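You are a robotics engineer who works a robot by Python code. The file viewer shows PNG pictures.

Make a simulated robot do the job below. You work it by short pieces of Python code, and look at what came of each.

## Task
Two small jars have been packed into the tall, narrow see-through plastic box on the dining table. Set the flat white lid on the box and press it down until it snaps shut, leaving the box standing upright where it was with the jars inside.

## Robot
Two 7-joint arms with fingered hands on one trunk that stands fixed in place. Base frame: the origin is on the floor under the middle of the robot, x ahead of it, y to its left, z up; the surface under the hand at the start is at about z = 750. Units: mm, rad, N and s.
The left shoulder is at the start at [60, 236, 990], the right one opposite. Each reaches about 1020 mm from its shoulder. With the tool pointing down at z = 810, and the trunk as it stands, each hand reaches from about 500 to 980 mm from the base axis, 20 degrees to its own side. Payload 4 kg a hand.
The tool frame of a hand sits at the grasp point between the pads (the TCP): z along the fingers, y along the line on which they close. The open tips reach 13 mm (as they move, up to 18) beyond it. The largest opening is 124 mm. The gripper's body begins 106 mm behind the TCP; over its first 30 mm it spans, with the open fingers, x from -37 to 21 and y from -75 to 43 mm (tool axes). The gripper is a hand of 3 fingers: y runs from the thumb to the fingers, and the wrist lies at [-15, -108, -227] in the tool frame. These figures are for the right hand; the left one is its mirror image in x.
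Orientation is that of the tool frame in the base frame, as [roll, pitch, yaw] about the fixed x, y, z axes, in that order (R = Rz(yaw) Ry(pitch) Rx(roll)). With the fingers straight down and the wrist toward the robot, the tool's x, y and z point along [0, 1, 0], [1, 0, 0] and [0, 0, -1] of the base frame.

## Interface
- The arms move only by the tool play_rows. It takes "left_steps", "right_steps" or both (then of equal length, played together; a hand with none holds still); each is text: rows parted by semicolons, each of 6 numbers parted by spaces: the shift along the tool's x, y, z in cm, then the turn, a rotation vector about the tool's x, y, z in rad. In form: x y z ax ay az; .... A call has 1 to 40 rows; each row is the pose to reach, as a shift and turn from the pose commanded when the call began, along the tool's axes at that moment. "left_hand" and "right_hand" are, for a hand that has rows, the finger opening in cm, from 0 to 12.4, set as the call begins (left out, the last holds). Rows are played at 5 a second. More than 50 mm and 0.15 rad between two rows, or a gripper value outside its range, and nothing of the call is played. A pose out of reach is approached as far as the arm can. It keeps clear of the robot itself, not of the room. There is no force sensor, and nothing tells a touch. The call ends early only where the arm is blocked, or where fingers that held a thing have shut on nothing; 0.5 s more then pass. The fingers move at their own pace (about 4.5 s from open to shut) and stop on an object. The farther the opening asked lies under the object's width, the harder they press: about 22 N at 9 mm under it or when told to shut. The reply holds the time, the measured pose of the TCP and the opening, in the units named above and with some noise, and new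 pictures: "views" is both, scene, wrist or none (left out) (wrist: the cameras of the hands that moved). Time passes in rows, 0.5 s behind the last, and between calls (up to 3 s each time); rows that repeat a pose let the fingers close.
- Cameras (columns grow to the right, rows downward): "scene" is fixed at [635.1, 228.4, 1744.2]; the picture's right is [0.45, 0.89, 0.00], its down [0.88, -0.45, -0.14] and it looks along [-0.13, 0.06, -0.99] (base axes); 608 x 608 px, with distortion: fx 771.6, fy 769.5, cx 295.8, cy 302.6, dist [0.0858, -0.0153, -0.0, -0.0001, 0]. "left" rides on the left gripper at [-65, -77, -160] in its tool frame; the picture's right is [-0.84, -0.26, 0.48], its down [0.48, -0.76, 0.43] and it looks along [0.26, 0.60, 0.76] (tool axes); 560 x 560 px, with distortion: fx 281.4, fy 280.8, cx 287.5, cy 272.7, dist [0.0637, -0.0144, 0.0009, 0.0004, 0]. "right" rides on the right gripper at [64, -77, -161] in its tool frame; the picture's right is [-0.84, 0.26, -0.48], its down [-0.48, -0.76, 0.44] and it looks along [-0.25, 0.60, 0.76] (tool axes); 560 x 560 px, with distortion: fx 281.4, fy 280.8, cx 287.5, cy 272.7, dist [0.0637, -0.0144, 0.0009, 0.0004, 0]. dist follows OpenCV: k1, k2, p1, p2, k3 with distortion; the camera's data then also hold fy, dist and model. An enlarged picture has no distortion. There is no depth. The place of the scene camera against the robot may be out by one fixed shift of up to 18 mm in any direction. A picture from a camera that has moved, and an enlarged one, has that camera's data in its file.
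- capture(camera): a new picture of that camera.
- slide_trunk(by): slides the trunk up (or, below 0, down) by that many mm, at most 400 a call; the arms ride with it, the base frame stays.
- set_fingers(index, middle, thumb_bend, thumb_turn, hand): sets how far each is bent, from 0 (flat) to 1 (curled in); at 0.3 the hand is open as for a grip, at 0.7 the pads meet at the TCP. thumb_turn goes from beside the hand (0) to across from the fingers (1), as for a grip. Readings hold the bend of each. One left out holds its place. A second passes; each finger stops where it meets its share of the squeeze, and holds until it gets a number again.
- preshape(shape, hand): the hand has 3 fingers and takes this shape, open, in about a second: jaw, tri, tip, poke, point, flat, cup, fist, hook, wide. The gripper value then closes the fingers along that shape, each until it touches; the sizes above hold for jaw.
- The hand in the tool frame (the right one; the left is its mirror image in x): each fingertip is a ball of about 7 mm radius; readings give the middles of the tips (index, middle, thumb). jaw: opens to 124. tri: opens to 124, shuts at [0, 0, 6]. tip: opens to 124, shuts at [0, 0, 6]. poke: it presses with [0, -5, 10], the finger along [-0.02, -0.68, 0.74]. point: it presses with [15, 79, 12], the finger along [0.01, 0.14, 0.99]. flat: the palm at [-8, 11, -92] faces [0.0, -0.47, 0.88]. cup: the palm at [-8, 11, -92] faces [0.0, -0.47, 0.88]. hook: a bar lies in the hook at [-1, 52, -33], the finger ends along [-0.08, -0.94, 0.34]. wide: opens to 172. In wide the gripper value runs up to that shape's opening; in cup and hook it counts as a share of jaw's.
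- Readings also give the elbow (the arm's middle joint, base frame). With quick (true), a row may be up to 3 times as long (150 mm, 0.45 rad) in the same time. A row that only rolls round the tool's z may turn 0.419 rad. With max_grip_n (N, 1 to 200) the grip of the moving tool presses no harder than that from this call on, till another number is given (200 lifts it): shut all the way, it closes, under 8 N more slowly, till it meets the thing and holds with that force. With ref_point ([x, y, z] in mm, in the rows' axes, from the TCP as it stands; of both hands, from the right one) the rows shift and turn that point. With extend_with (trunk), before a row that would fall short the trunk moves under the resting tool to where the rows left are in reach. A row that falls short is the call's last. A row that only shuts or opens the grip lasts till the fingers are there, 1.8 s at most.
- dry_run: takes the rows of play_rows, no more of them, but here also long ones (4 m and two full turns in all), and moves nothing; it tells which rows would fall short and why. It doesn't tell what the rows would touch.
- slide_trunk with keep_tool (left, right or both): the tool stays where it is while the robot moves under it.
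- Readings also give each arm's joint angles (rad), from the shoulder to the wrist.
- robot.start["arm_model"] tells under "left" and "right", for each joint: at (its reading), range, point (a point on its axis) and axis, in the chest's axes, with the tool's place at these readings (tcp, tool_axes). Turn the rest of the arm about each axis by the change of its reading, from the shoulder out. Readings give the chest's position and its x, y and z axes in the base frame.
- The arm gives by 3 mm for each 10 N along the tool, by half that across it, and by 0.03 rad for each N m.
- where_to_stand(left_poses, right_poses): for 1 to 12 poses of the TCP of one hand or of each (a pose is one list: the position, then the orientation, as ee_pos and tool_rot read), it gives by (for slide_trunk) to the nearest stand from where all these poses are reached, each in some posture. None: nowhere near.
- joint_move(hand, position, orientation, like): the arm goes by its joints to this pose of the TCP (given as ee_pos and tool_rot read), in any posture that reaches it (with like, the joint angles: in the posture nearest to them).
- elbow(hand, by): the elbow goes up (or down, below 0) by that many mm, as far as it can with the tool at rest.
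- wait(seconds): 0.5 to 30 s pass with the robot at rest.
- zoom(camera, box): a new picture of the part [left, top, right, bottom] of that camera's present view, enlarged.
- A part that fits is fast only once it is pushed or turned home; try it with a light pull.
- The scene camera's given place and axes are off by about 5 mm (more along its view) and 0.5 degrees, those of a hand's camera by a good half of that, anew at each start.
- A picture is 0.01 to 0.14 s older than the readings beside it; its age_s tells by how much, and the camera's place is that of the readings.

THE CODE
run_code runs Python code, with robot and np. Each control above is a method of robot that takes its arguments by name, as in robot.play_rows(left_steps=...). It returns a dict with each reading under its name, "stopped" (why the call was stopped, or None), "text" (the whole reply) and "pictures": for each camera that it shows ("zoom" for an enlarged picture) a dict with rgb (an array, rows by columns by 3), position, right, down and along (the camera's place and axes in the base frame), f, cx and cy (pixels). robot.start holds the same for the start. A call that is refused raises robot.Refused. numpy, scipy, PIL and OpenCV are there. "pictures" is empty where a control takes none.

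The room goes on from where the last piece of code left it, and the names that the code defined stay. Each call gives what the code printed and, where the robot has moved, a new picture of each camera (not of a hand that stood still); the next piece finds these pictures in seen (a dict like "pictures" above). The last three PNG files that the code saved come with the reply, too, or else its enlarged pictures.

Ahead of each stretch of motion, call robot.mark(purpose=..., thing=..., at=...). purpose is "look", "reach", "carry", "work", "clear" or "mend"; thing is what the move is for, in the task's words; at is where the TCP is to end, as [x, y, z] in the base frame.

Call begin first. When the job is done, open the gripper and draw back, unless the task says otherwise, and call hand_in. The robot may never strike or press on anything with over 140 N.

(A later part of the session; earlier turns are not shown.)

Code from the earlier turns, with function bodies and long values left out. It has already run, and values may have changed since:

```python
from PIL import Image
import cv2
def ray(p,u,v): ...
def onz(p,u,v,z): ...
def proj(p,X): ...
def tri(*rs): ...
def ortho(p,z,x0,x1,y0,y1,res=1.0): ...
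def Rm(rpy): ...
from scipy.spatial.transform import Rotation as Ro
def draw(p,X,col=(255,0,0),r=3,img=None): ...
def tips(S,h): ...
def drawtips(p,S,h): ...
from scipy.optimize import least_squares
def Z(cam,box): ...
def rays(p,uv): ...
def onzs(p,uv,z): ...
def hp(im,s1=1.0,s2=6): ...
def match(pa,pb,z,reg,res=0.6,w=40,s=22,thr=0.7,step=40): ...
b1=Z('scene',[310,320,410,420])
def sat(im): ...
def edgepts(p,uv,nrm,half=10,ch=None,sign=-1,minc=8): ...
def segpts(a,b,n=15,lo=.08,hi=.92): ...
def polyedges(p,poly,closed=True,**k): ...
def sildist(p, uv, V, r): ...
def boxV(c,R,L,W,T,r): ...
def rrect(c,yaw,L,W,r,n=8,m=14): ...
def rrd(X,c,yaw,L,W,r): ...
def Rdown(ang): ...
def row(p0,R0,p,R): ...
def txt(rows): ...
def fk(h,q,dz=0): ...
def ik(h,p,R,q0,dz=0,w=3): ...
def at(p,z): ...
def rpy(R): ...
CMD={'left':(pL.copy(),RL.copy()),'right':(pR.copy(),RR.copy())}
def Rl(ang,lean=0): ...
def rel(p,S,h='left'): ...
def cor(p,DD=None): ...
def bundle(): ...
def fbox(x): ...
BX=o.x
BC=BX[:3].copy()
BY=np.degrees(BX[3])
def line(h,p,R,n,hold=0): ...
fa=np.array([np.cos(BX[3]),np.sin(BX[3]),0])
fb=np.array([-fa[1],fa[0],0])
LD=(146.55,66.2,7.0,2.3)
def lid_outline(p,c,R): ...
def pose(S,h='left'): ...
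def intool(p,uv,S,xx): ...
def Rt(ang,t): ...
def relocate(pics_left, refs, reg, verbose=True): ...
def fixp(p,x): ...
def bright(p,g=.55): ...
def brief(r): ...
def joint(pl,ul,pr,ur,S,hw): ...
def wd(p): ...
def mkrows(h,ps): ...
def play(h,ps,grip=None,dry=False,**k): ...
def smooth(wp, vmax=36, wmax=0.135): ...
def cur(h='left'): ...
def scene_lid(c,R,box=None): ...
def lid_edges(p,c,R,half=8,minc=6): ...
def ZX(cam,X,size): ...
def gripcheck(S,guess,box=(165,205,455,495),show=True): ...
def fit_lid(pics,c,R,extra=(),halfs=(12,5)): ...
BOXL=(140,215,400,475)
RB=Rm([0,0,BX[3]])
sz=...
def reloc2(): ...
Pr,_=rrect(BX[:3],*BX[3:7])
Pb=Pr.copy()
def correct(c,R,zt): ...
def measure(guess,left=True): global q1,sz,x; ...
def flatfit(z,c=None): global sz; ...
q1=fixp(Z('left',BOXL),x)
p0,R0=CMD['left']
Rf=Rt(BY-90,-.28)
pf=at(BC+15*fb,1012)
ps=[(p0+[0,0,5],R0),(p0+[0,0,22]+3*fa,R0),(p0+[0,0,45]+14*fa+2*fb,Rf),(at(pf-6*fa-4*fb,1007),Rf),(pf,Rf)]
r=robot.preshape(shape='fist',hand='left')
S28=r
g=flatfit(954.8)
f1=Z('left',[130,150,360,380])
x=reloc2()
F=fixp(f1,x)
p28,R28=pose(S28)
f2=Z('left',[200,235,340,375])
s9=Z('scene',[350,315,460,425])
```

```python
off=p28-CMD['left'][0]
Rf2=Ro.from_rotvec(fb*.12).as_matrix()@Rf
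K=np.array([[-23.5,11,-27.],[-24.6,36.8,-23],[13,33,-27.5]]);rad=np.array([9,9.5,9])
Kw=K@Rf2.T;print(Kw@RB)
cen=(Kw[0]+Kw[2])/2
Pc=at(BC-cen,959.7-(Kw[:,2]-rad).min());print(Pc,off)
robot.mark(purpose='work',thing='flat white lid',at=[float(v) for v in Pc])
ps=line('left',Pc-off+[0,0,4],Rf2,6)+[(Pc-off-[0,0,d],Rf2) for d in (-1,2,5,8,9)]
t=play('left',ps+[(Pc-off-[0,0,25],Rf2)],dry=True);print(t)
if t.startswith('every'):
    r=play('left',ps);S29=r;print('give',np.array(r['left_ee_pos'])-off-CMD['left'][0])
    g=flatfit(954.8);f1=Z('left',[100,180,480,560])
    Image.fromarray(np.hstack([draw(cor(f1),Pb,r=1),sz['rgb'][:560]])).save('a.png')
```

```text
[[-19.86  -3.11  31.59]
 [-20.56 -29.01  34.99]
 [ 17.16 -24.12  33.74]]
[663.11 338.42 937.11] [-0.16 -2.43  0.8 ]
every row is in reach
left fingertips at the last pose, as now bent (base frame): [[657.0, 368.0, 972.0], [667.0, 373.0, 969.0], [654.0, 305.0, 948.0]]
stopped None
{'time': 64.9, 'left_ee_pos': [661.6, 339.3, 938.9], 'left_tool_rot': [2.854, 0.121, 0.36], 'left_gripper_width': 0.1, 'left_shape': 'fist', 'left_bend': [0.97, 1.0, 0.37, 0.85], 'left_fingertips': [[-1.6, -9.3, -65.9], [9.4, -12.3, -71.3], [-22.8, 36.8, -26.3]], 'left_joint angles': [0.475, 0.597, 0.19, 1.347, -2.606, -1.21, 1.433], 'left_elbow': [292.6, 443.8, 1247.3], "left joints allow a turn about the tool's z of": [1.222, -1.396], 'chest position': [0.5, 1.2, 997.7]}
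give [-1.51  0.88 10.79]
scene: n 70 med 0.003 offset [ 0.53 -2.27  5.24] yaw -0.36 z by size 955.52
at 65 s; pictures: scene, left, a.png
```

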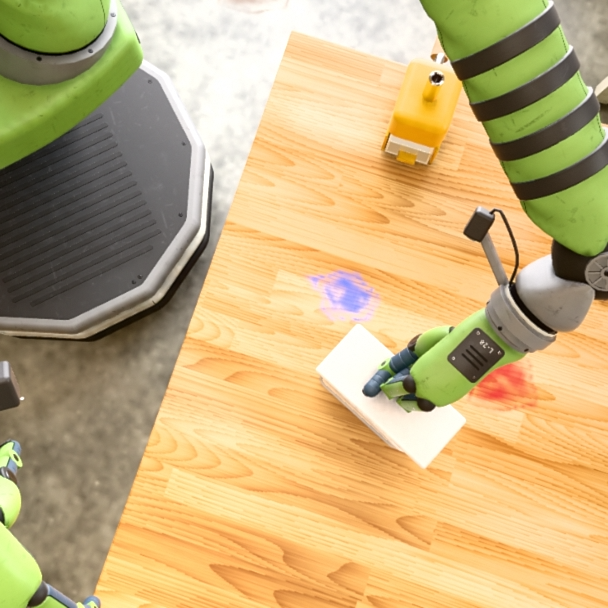

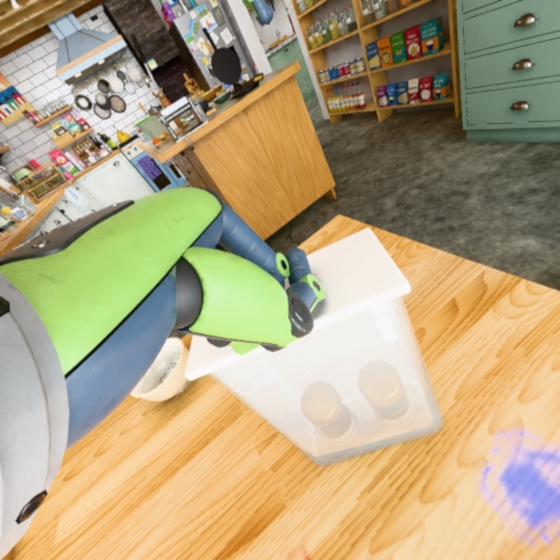

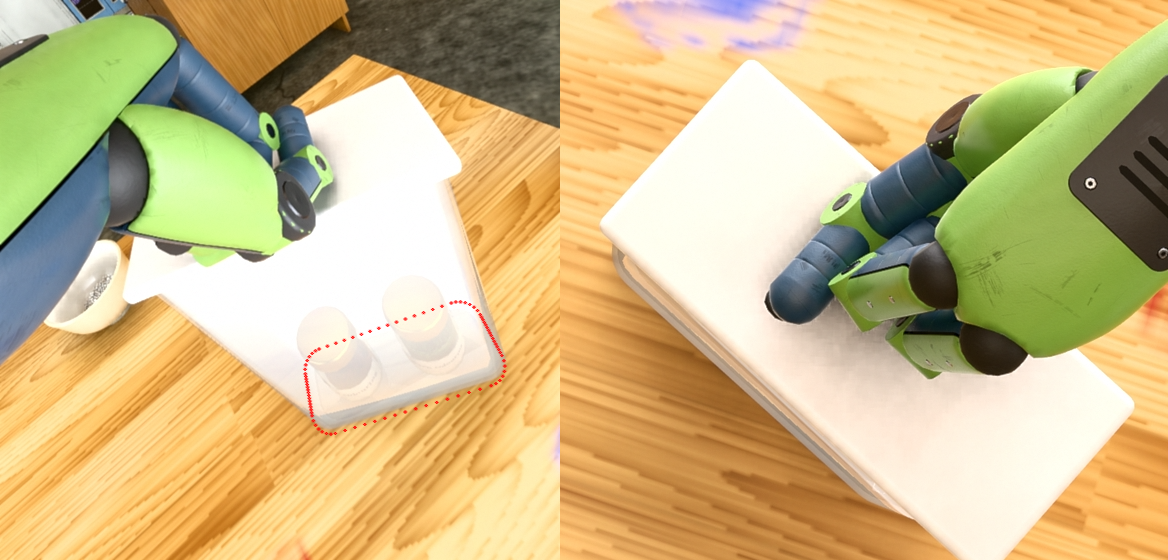

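```python
x=reloc2();q=fixp(Z('left',[175,205,435,465]),x);fit_lid([q],at(g[0],956),g[1],halfs=(8,4,2))
w1=fixp(Z('left',[335,255,430,350]),x);w2=fixp(Z('left',[175,325,270,420]),x);w3=fixp(Z('left',[295,345,455,505]),x)
Pr2=Pr+[0,0,1.5]
Image.fromarray(np.hstack([draw(p,np.vstack([Pr2,Pb]),r=1) for p in (w1,w2,w3)])).save('a.png')
sa=Z('scene',[310,320,410,420]);Image.fromarray(np.hstack([b1['rgb'][200:560,20:380],sa['rgb'][200:560,20:380]])).resize((1440,720),Image.LANCZOS).save('b.png')
```

```text
reloc 91 [ 1.36  1.65  0.41 -0.72 -2.04 -0.74] 0.191
n [59] med 0.008 out 0 c [668.21 323.2  955.42] rpy [-0.09 -0.03 20.77]
at 65 s; pictures: a.png, b.png
```

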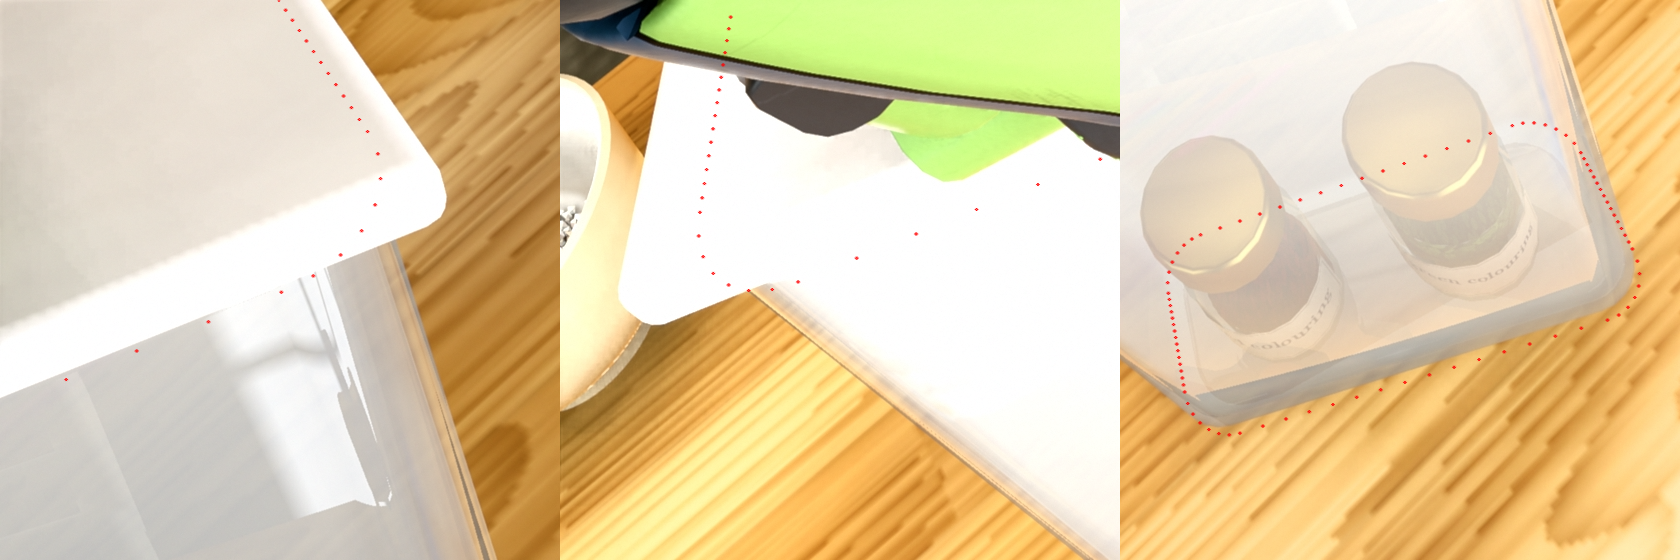

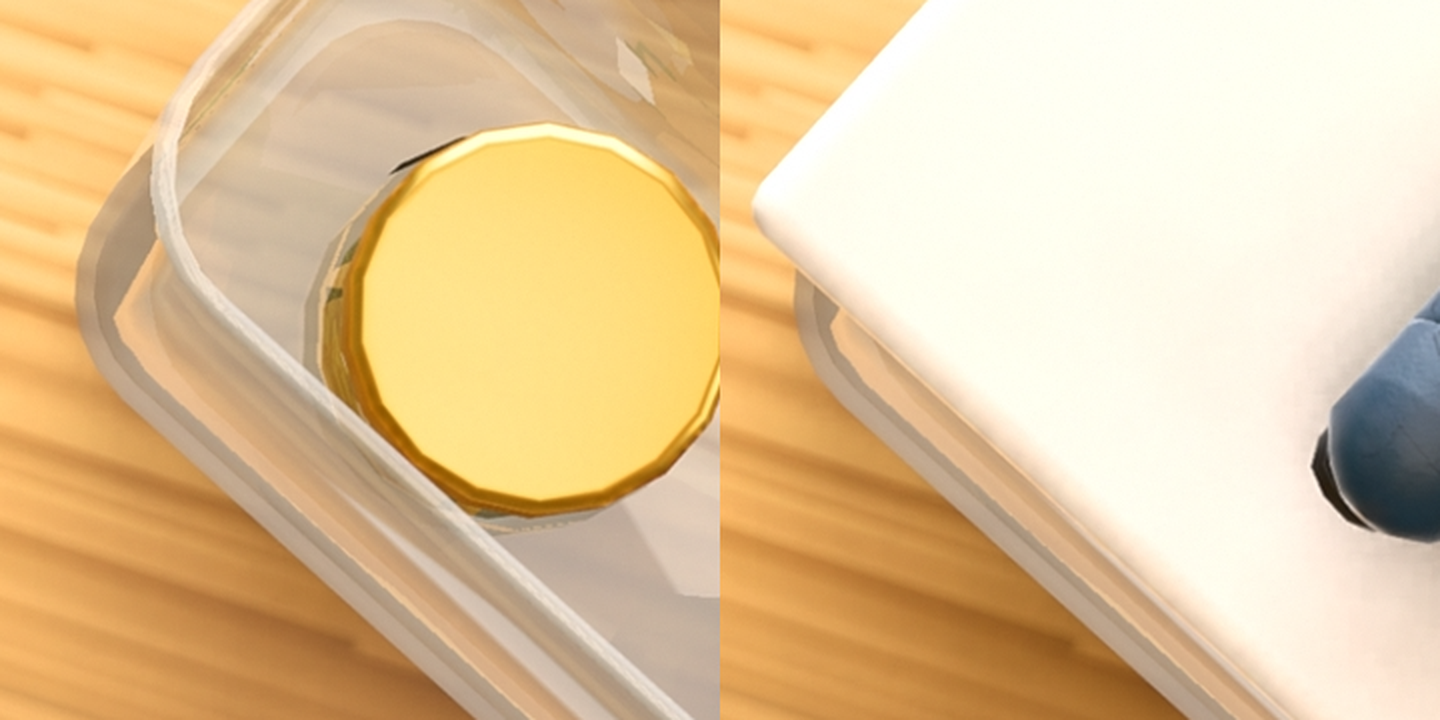

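```python
p0,R0=CMD['left'];d=2.6*fb-.5*fa
r=play('left',[(p0+d*.6-[0,0,1],R0),(p0+d-[0,0,3.5],R0),(p0+d-[0,0,6],R0)]);S30=r;print('give',np.array(r['left_ee_pos'])-off-CMD['left'][0])
g=flatfit(954.8)
x=reloc2();q=fixp(Z('left',[175,205,435,465]),x);fit_lid([q],at(g[0],956),g[1],halfs=(8,4,2))
w1=fixp(Z('left',[335,255,430,350]),x);w3=fixp(Z('left',[295,345,455,505]),x)
Image.fromarray(np.hstack([draw(p,np.vstack([Pr2,Pb]),r=1) for p in (w1,w3)]+[sz['rgb'][:560]])).save('a.png')
```

```text
stopped None
{'time': 66.1, 'left_ee_pos': [660.2, 341.0, 938.0], 'left_tool_rot': [2.852, 0.12, 0.362], 'left_gripper_width': 0.1, 'left_shape': 'fist', 'left_bend': [0.97, 1.0, 0.37, 0.87], 'left_fingertips': [[-1.9, -7.7, -67.2], [9.4, -12.3, -71.3], [-22.2, 36.8, -24.3]], 'left_joint angles': [0.476, 0.597, 0.188, 1.347, -2.601, -1.213, 1.429], 'left_elbow': [289.6, 443.3, 1246.4], "left joints allow a turn about the tool's z of": [1.222, -1.396], 'chest position': [-0.0, 0.7, 997.8]}
give [-1.51  0.33 15.89]
scene: n 71 med 0.005 offset [ 1.16 -1.48  5.24] yaw -0.41 z by size 955.51
reloc 94 [ 2.51  0.22  1.11  1.92 -0.29 -1.65] 0.145
n [43] med 0.015 out 1 c [668.75 324.06 955.51] rpy [-0.43 -0.04 20.68]
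at 66 s; pictures: scene, a.png
```

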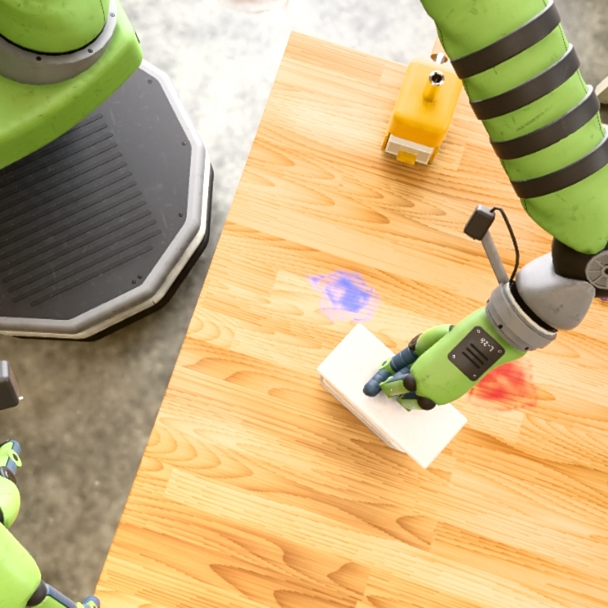

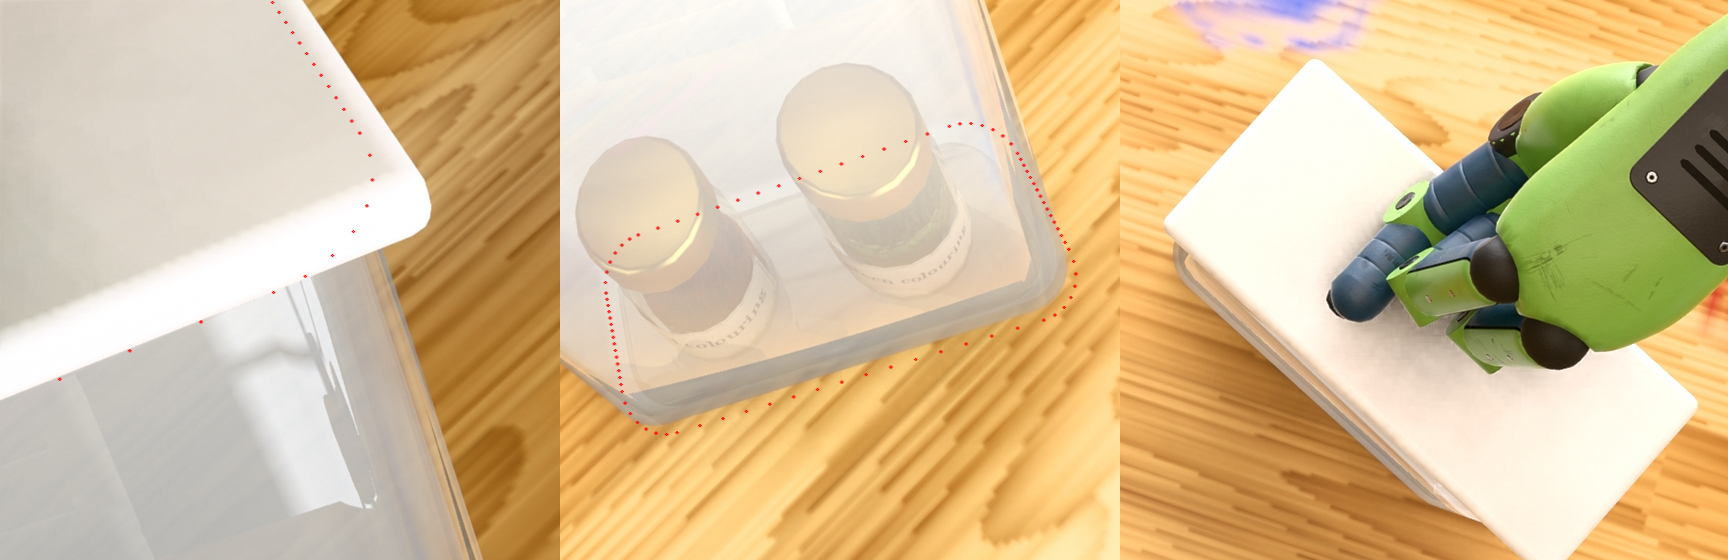

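```python
p0,R0=CMD['left'];Rq=Rt(BY-90-.4,-.29)
pq=at(BC,955.6)-Rq@np.array([0,9.2,-5.7])
robot.mark(purpose='reach',thing='flat white lid',at=[float(v) for v in pq])
ps=[(p0+[0,0,7],R0),(p0+[0,0,16],R0),(p0+[0,0,28],R0),(at(p0*.7+pq*.3,975),Ro.from_rotvec(fb*.07).as_matrix()@Rq),(at(p0*.25+pq*.75,1000),Ro.from_rotvec(fb*.02).as_matrix()@Rq),(at(pq-off,1010),Rq)]
r=play('left',ps)
g=flatfit(954.8)
r=robot.preshape(shape='jaw',hand='left');S31=r;brief(r)
x=reloc2();q=fixp(Z('left',[220,230,480,490]),x);G1=fit_lid([q],at(g[0],956),g[1],halfs=(8,4,2))[:2]
Image.fromarray(np.hstack([draw(q,Pb,r=1),sz['rgb'][:560]])).save('a.png')
```

```text
stopped None
{'time': 67.9, 'left_ee_pos': [663.5, 332.6, 1012.7], 'left_tool_rot': [2.853, -0.005, 0.364], 'left_gripper_width': 0.1, 'left_shape': 'fist', 'left_bend': [0.98, 1.0, 0.37, 0.86], 'left_fingertips': [[-2.6, -4.7, -69.0], [9.4, -12.3, -71.3], [-23.0, 33.1, -21.8]], 'left_joint angles': [0.452, 0.469, 0.222, 1.374, -2.608, -1.187, 1.436], 'left_elbow': [258.8, 431.6, 1286.2], "left joints allow a turn about the tool's z of": [1.222, -1.222], 'chest position': [2.5, 1.0, 998.3]}
scene: n 72 med 0.008 offset [ 2.01 -0.81  5.24] yaw -0.7 z by size 955.56
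68.8 [664.0, 332.6, 1012.1] 107.1 [0.31, 0.33, 0.39, 0.98] [[-8.0, 65.8, 7.6], [9.4, 64.7, 5.6], [-1.1, -66.7, 3.1]]
reloc 127 [ 1.48 -0.5   0.64  1.54 -2.53  0.09] 0.582
n [62] med 0.004 out 0 c [669.1  325.16 955.69] rpy [-0.46 -0.2  20.44]
at 73 s; pictures: scene, left, a.png
```

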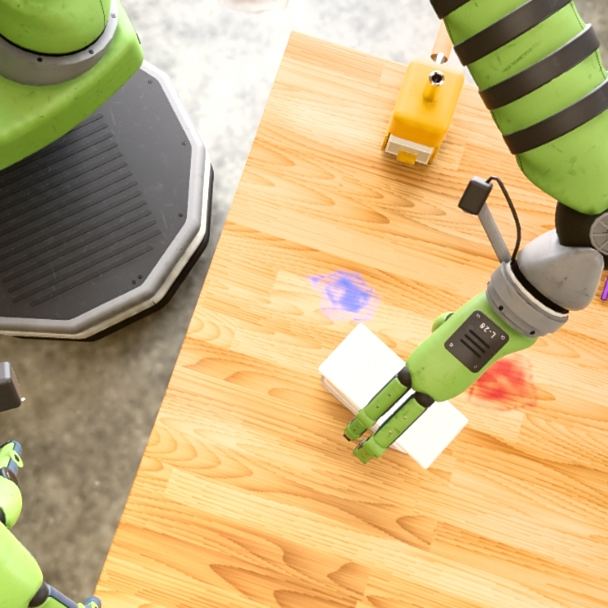

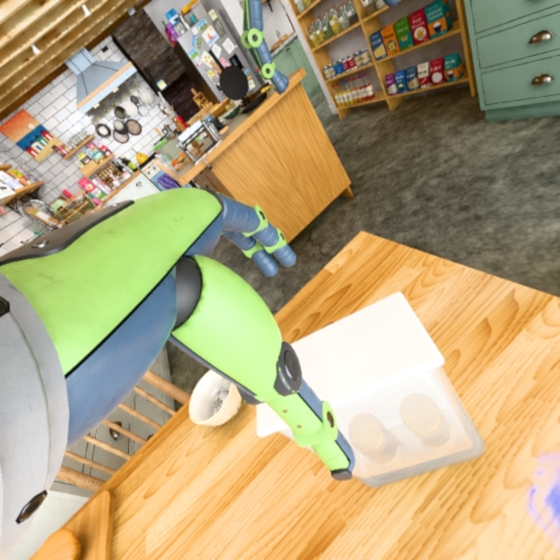

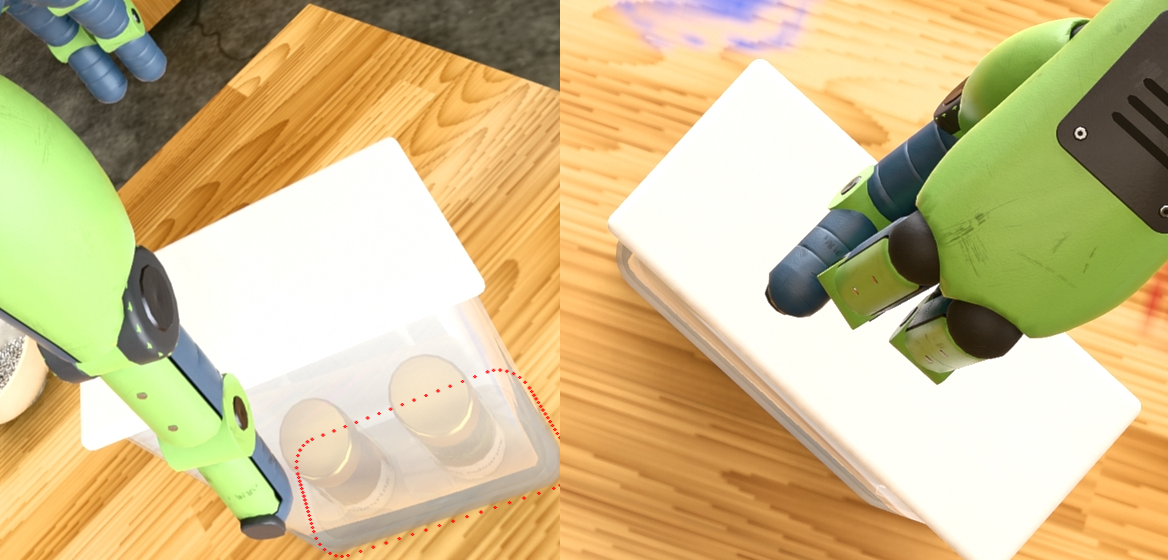

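```python
off=np.array(S31['left_ee_pos'])-CMD['left'][0];off[2]=1.4;print(off)
Rq=Rt(BY-90-.9,-.29);pq=at(g[0],955.6)-Rq@np.array([0,9.2,-5.7])
robot.mark(purpose='reach',thing='flat white lid',at=[float(v) for v in pq])
r=play('left',line('left',pq-off,Rq,6),grip=9.0)
p,Rr=pose(r);g=flatfit(954.8);TT=(tips(r,'left')-at(g[0],955.6))@g[1];print(TT)
gg=gripcheck(r,(at(g[0],955.6),g[1]),(160,205,420,465),False)
```

```text
[-0.37 -1.79  1.4 ]
stopped None
{'time': 74.7, 'left_ee_pos': [666.2, 332.1, 946.7], 'left_tool_rot': [2.853, -0.001, 0.356], 'left_gripper_width': 90.0, 'left_shape': 'jaw', 'left_bend': [0.41, 0.41, 0.42, 0.99], 'left_fingertips': [[-8.4, 52.1, 5.0], [9.3, 52.2, 4.8], [0.8, -52.7, 3.5]], 'left_joint angles': [0.471, 0.536, 0.202, 1.433, -2.58, -1.114, 1.326], 'left_elbow': [275.1, 441.2, 1263.6], "left joints allow a turn about the tool's z of": [4.538, -1.396], 'chest position': [2.5, 1.1, 998.3]}
scene: n 76 med 0.02 offset [ 2.01 -0.82  5.24] yaw -0.69 z by size 955.56
[[ -8.55 -43.95   1.13]
 [  9.15 -43.98   1.36]
 [  0.67  56.95 -27.25]]
n [54] med 0.016 out 5 c [666.7  324.94 955.39] rpy [-0.47  0.25 20.3 ]
tips in lid [[ -6.31 -44.5    0.95]
 [ 11.38 -44.51   1.26]
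 [  2.86  56.63 -26.57]]
by camera: centre [-0.17 10.95 -4.87] finger edge [-33.19  42.66   4.18] thumb edge [-33.15 -20.75 -14.12] pitch 0.16
at 75 s; pictures: scene, left, 355_zoom.png, 356_zoom.png
```

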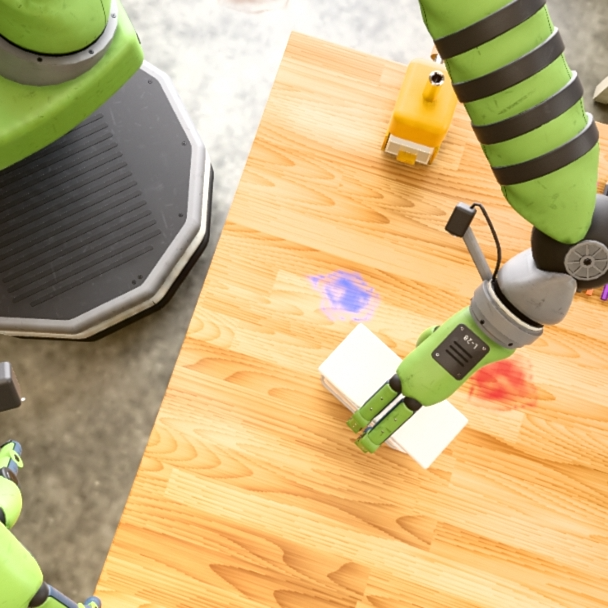

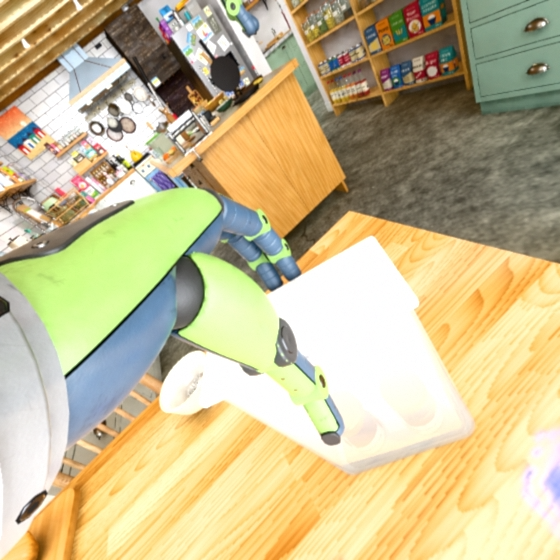

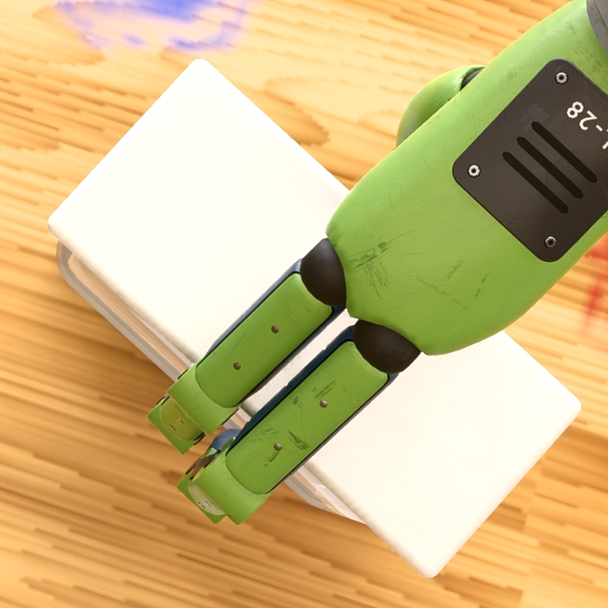

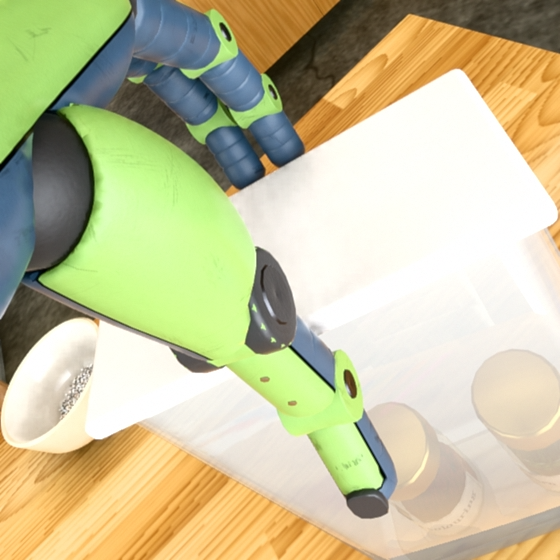

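```python
p0,R0=CMD['left'];p1_=p0-.9*fb-[0,0,1.2]
robot.mark(purpose='work',thing='flat white lid',at=[float(v) for v in pq+[0,0,5]])
r=play('left',[(p1_,R0)]*4,grip=6.2,max_grip_n=12)
g=flatfit(954.8);A1=Z('left',[360,250,455,345]);A2=Z('left',[370,370,490,490])
r=play('left',line('left',p1_+[0,0,5],R0,3))
g=flatfit(958);B1=Z('left',[360,250,455,345]);B2=Z('left',[370,370,490,490])
Image.fromarray(np.vstack([np.hstack([A1['rgb'],B1['rgb']]),np.hstack([A2['rgb'],B2['rgb']])])).save('a.png')
```

```text
stopped None
{'time': 75.9, 'left_ee_pos': [666.1, 331.6, 946.3], 'left_tool_rot': [2.853, -0.003, 0.355], 'left_gripper_width': 76.2, 'left_shape': 'jaw', 'left_bend': [0.45, 0.45, 0.46, 1.0], 'left_fingertips': [[-7.6, 45.3, 5.6], [8.9, 45.9, 5.0], [-0.4, -43.6, 6.1]], 'left_joint angles': [0.471, 0.536, 0.202, 1.435, -2.578, -1.112, 1.323], 'left_elbow': [275.1, 441.2, 1263.6], "left joints allow a turn about the tool's z of": [4.538, -1.396], 'chest position': [2.5, 1.1, 998.3]}
scene: n 76 med 0.031 offset [ 1.94 -1.    5.24] yaw -0.68 z by size 955.6
stopped None
{'time': 76.9, 'left_ee_pos': [666.0, 331.2, 951.2], 'left_tool_rot': [2.854, -0.003, 0.353], 'left_gripper_width': 75.9, 'left_shape': 'jaw', 'left_bend': [0.45, 0.45, 0.46, 1.0], 'left_fingertips': [[-7.6, 45.3, 5.6], [8.9, 45.9, 5.0], [-0.4, -43.6, 6.1]], 'left_joint angles': [0.466, 0.531, 0.201, 1.431, -2.58, -1.115, 1.33], 'left_elbow': [272.7, 440.1, 1268.1], "left joints allow a turn about the tool's z of": [4.538, -1.396], 'chest position': [2.6, 1.1, 998.3]}
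scene: n 76 med 0.006 offset [ 1.82 -0.4   8.44] yaw -0.89 z by size 959.41
at 77 s; pictures: scene, left, a.png
```

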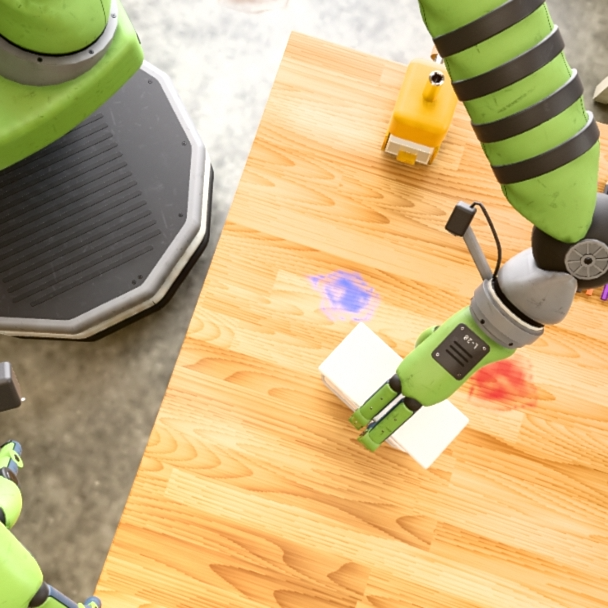

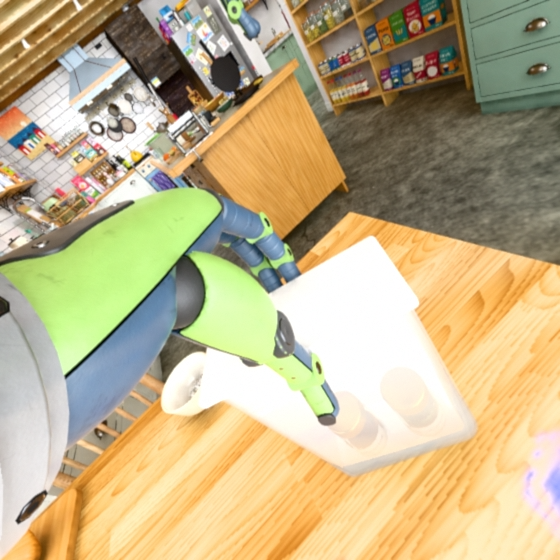

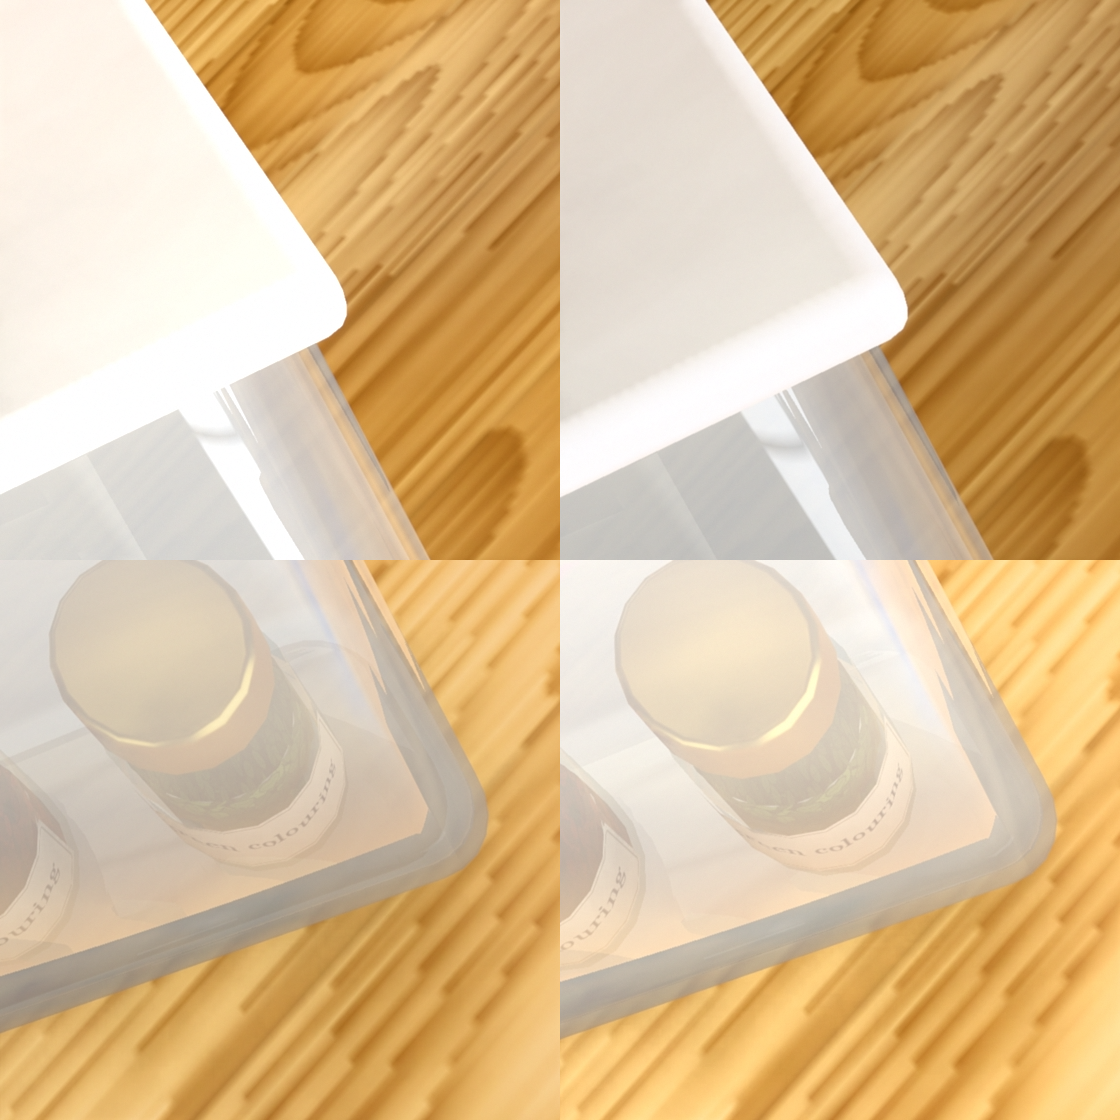

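```python
def shift(A,B,u,v,w=30,s=25):
    a=hp(A['rgb']);b=hp(B['rgb']);m=cv2.matchTemplate(b[v-w-s:v+w+s,u-w-s:u+w+s],a[v-w:v+w,u-w:u+w],cv2.TM_CCOEFF_NORMED);k=np.unravel_index(m.argmax(),m.shape);return int(k[1]-s),int(k[0]-s),round(float(m.max()),2)
print('table',shift(A2,B2,480,390),shift(A2,B2,300,450),shift(A2,B2,500,100))
print('box foot',shift(A2,B2,420,265),'jar label',shift(A2,B2,290,275),'jar cap',shift(A2,B2,225,150))
```

```text
table (2, 3, 0.99) (3, 3, 0.99) (2, 5, 0.99)
box foot (8, 5, 0.82) jar label (7, 4, 0.96) jar cap (6, 4, 0.99)
at 77 s; pictures: none, as the robot has not moved
```

```python
robot.mark(purpose='work',thing='plastic box',at=[float(v) for v in pq])
r=play('left',line('left',p1_-[0,0,.3],R0,3))
end=at(p1_+90*fb-50*fa,1090)
robot.mark(purpose='clear',thing='flat white lid',at=[float(v) for v in end])
r=play('left',[CMD['left']]*3,grip=9.5,max_grip_n=200)
c_=cur()
r=play('left',smooth([c_,[c_[0],c_[1],1005,c_[3],c_[4]],[*end,c_[3],c_[4]]],vmax=32),grip=12.4)
g=flatfit(954.8)
e_=ZX('left',at(BC,860),230)
Image.fromarray(np.hstack([e_['rgb'],sz['rgb'][24:584]])).save('a.png')
```

```text
stopped None
{'time': 77.7, 'left_ee_pos': [666.5, 331.4, 946.7], 'left_tool_rot': [2.852, -0.004, 0.354], 'left_gripper_width': 76.0, 'left_shape': 'jaw', 'left_bend': [0.45, 0.45, 0.46, 1.0], 'left_fingertips': [[-7.6, 45.3, 5.6], [8.9, 45.9, 5.0], [-0.4, -43.6, 6.1]], 'left_joint angles': [0.468, 0.536, 0.199, 1.433, -2.578, -1.112, 1.323], 'left_elbow': [274.8, 441.3, 1267.2], "left joints allow a turn about the tool's z of": [4.538, -1.396], 'chest position': [2.4, 1.1, 998.3]}
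stopped None
{'time': 79.3, 'left_ee_pos': [667.3, 331.8, 945.8], 'left_tool_rot': [2.853, -0.004, 0.353], 'left_gripper_width': 94.1, 'left_shape': 'jaw', 'left_bend': [0.39, 0.39, 0.4, 0.99], 'left_fingertips': [[-8.2, 53.7, 5.0], [8.6, 55.0, 5.5], [-0.3, -56.3, 5.2]], 'left_joint angles': [0.468, 0.536, 0.199, 1.435, -2.578, -1.11, 1.323], 'left_elbow': [274.8, 441.3, 1267.2], "left joints allow a turn about the tool's z of": [4.538, -1.396], 'chest position': [2.5, 1.1, 998.3]}
stopped None
{'time': 81.6, 'left_ee_pos': [587.5, 396.5, 1091.2], 'left_tool_rot': [2.852, -0.005, 0.355], 'left_gripper_width': 117.0, 'left_shape': 'jaw', 'left_bend': [0.3, 0.3, 0.09, 0.98], 'left_fingertips': [[-7.9, 67.6, 5.3], [8.8, 68.3, 5.2], [-0.1, -69.5, 2.1]], 'left_joint angles': [0.525, 0.288, 0.159, 1.374, -2.569, -1.417, 1.419], 'left_elbow': [190.7, 428.2, 1322.4], "left joints allow a turn about the tool's z of": [0.873, -1.047], 'chest position': [2.3, 1.8, 997.4]}
scene: n 98 med 0.027 offset [1.64 0.28 5.24] yaw -0.72 z by size 955.59
at 84 s; pictures: scene, left, a.png
```

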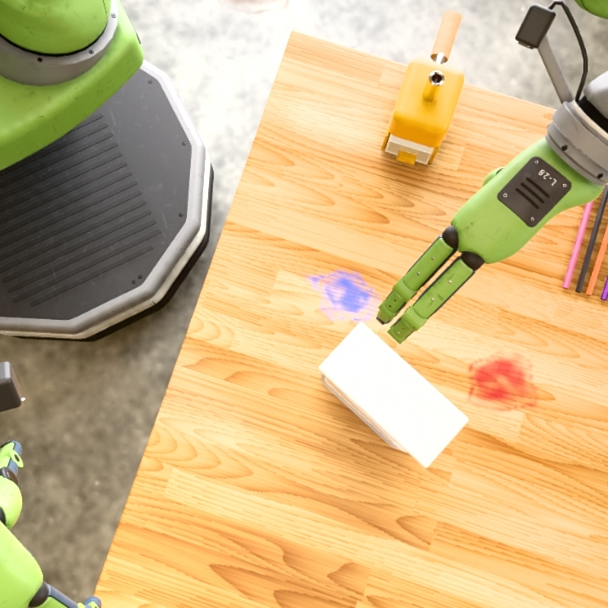

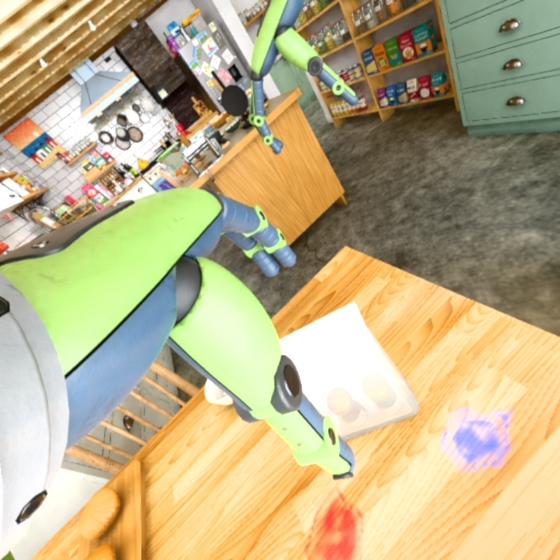

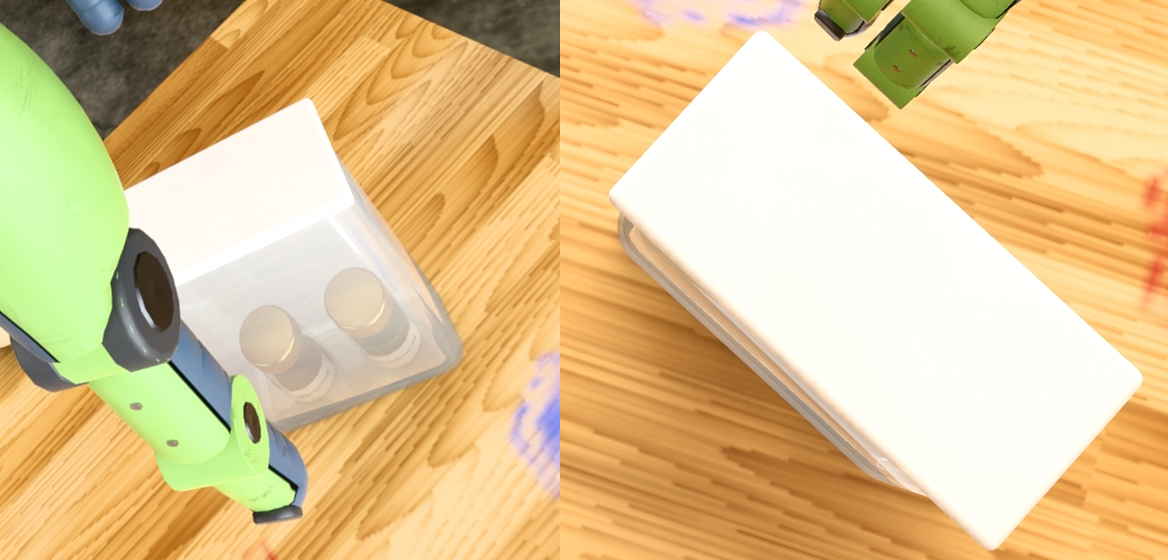

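Request:
hand_in()

```text
Handed in.
```

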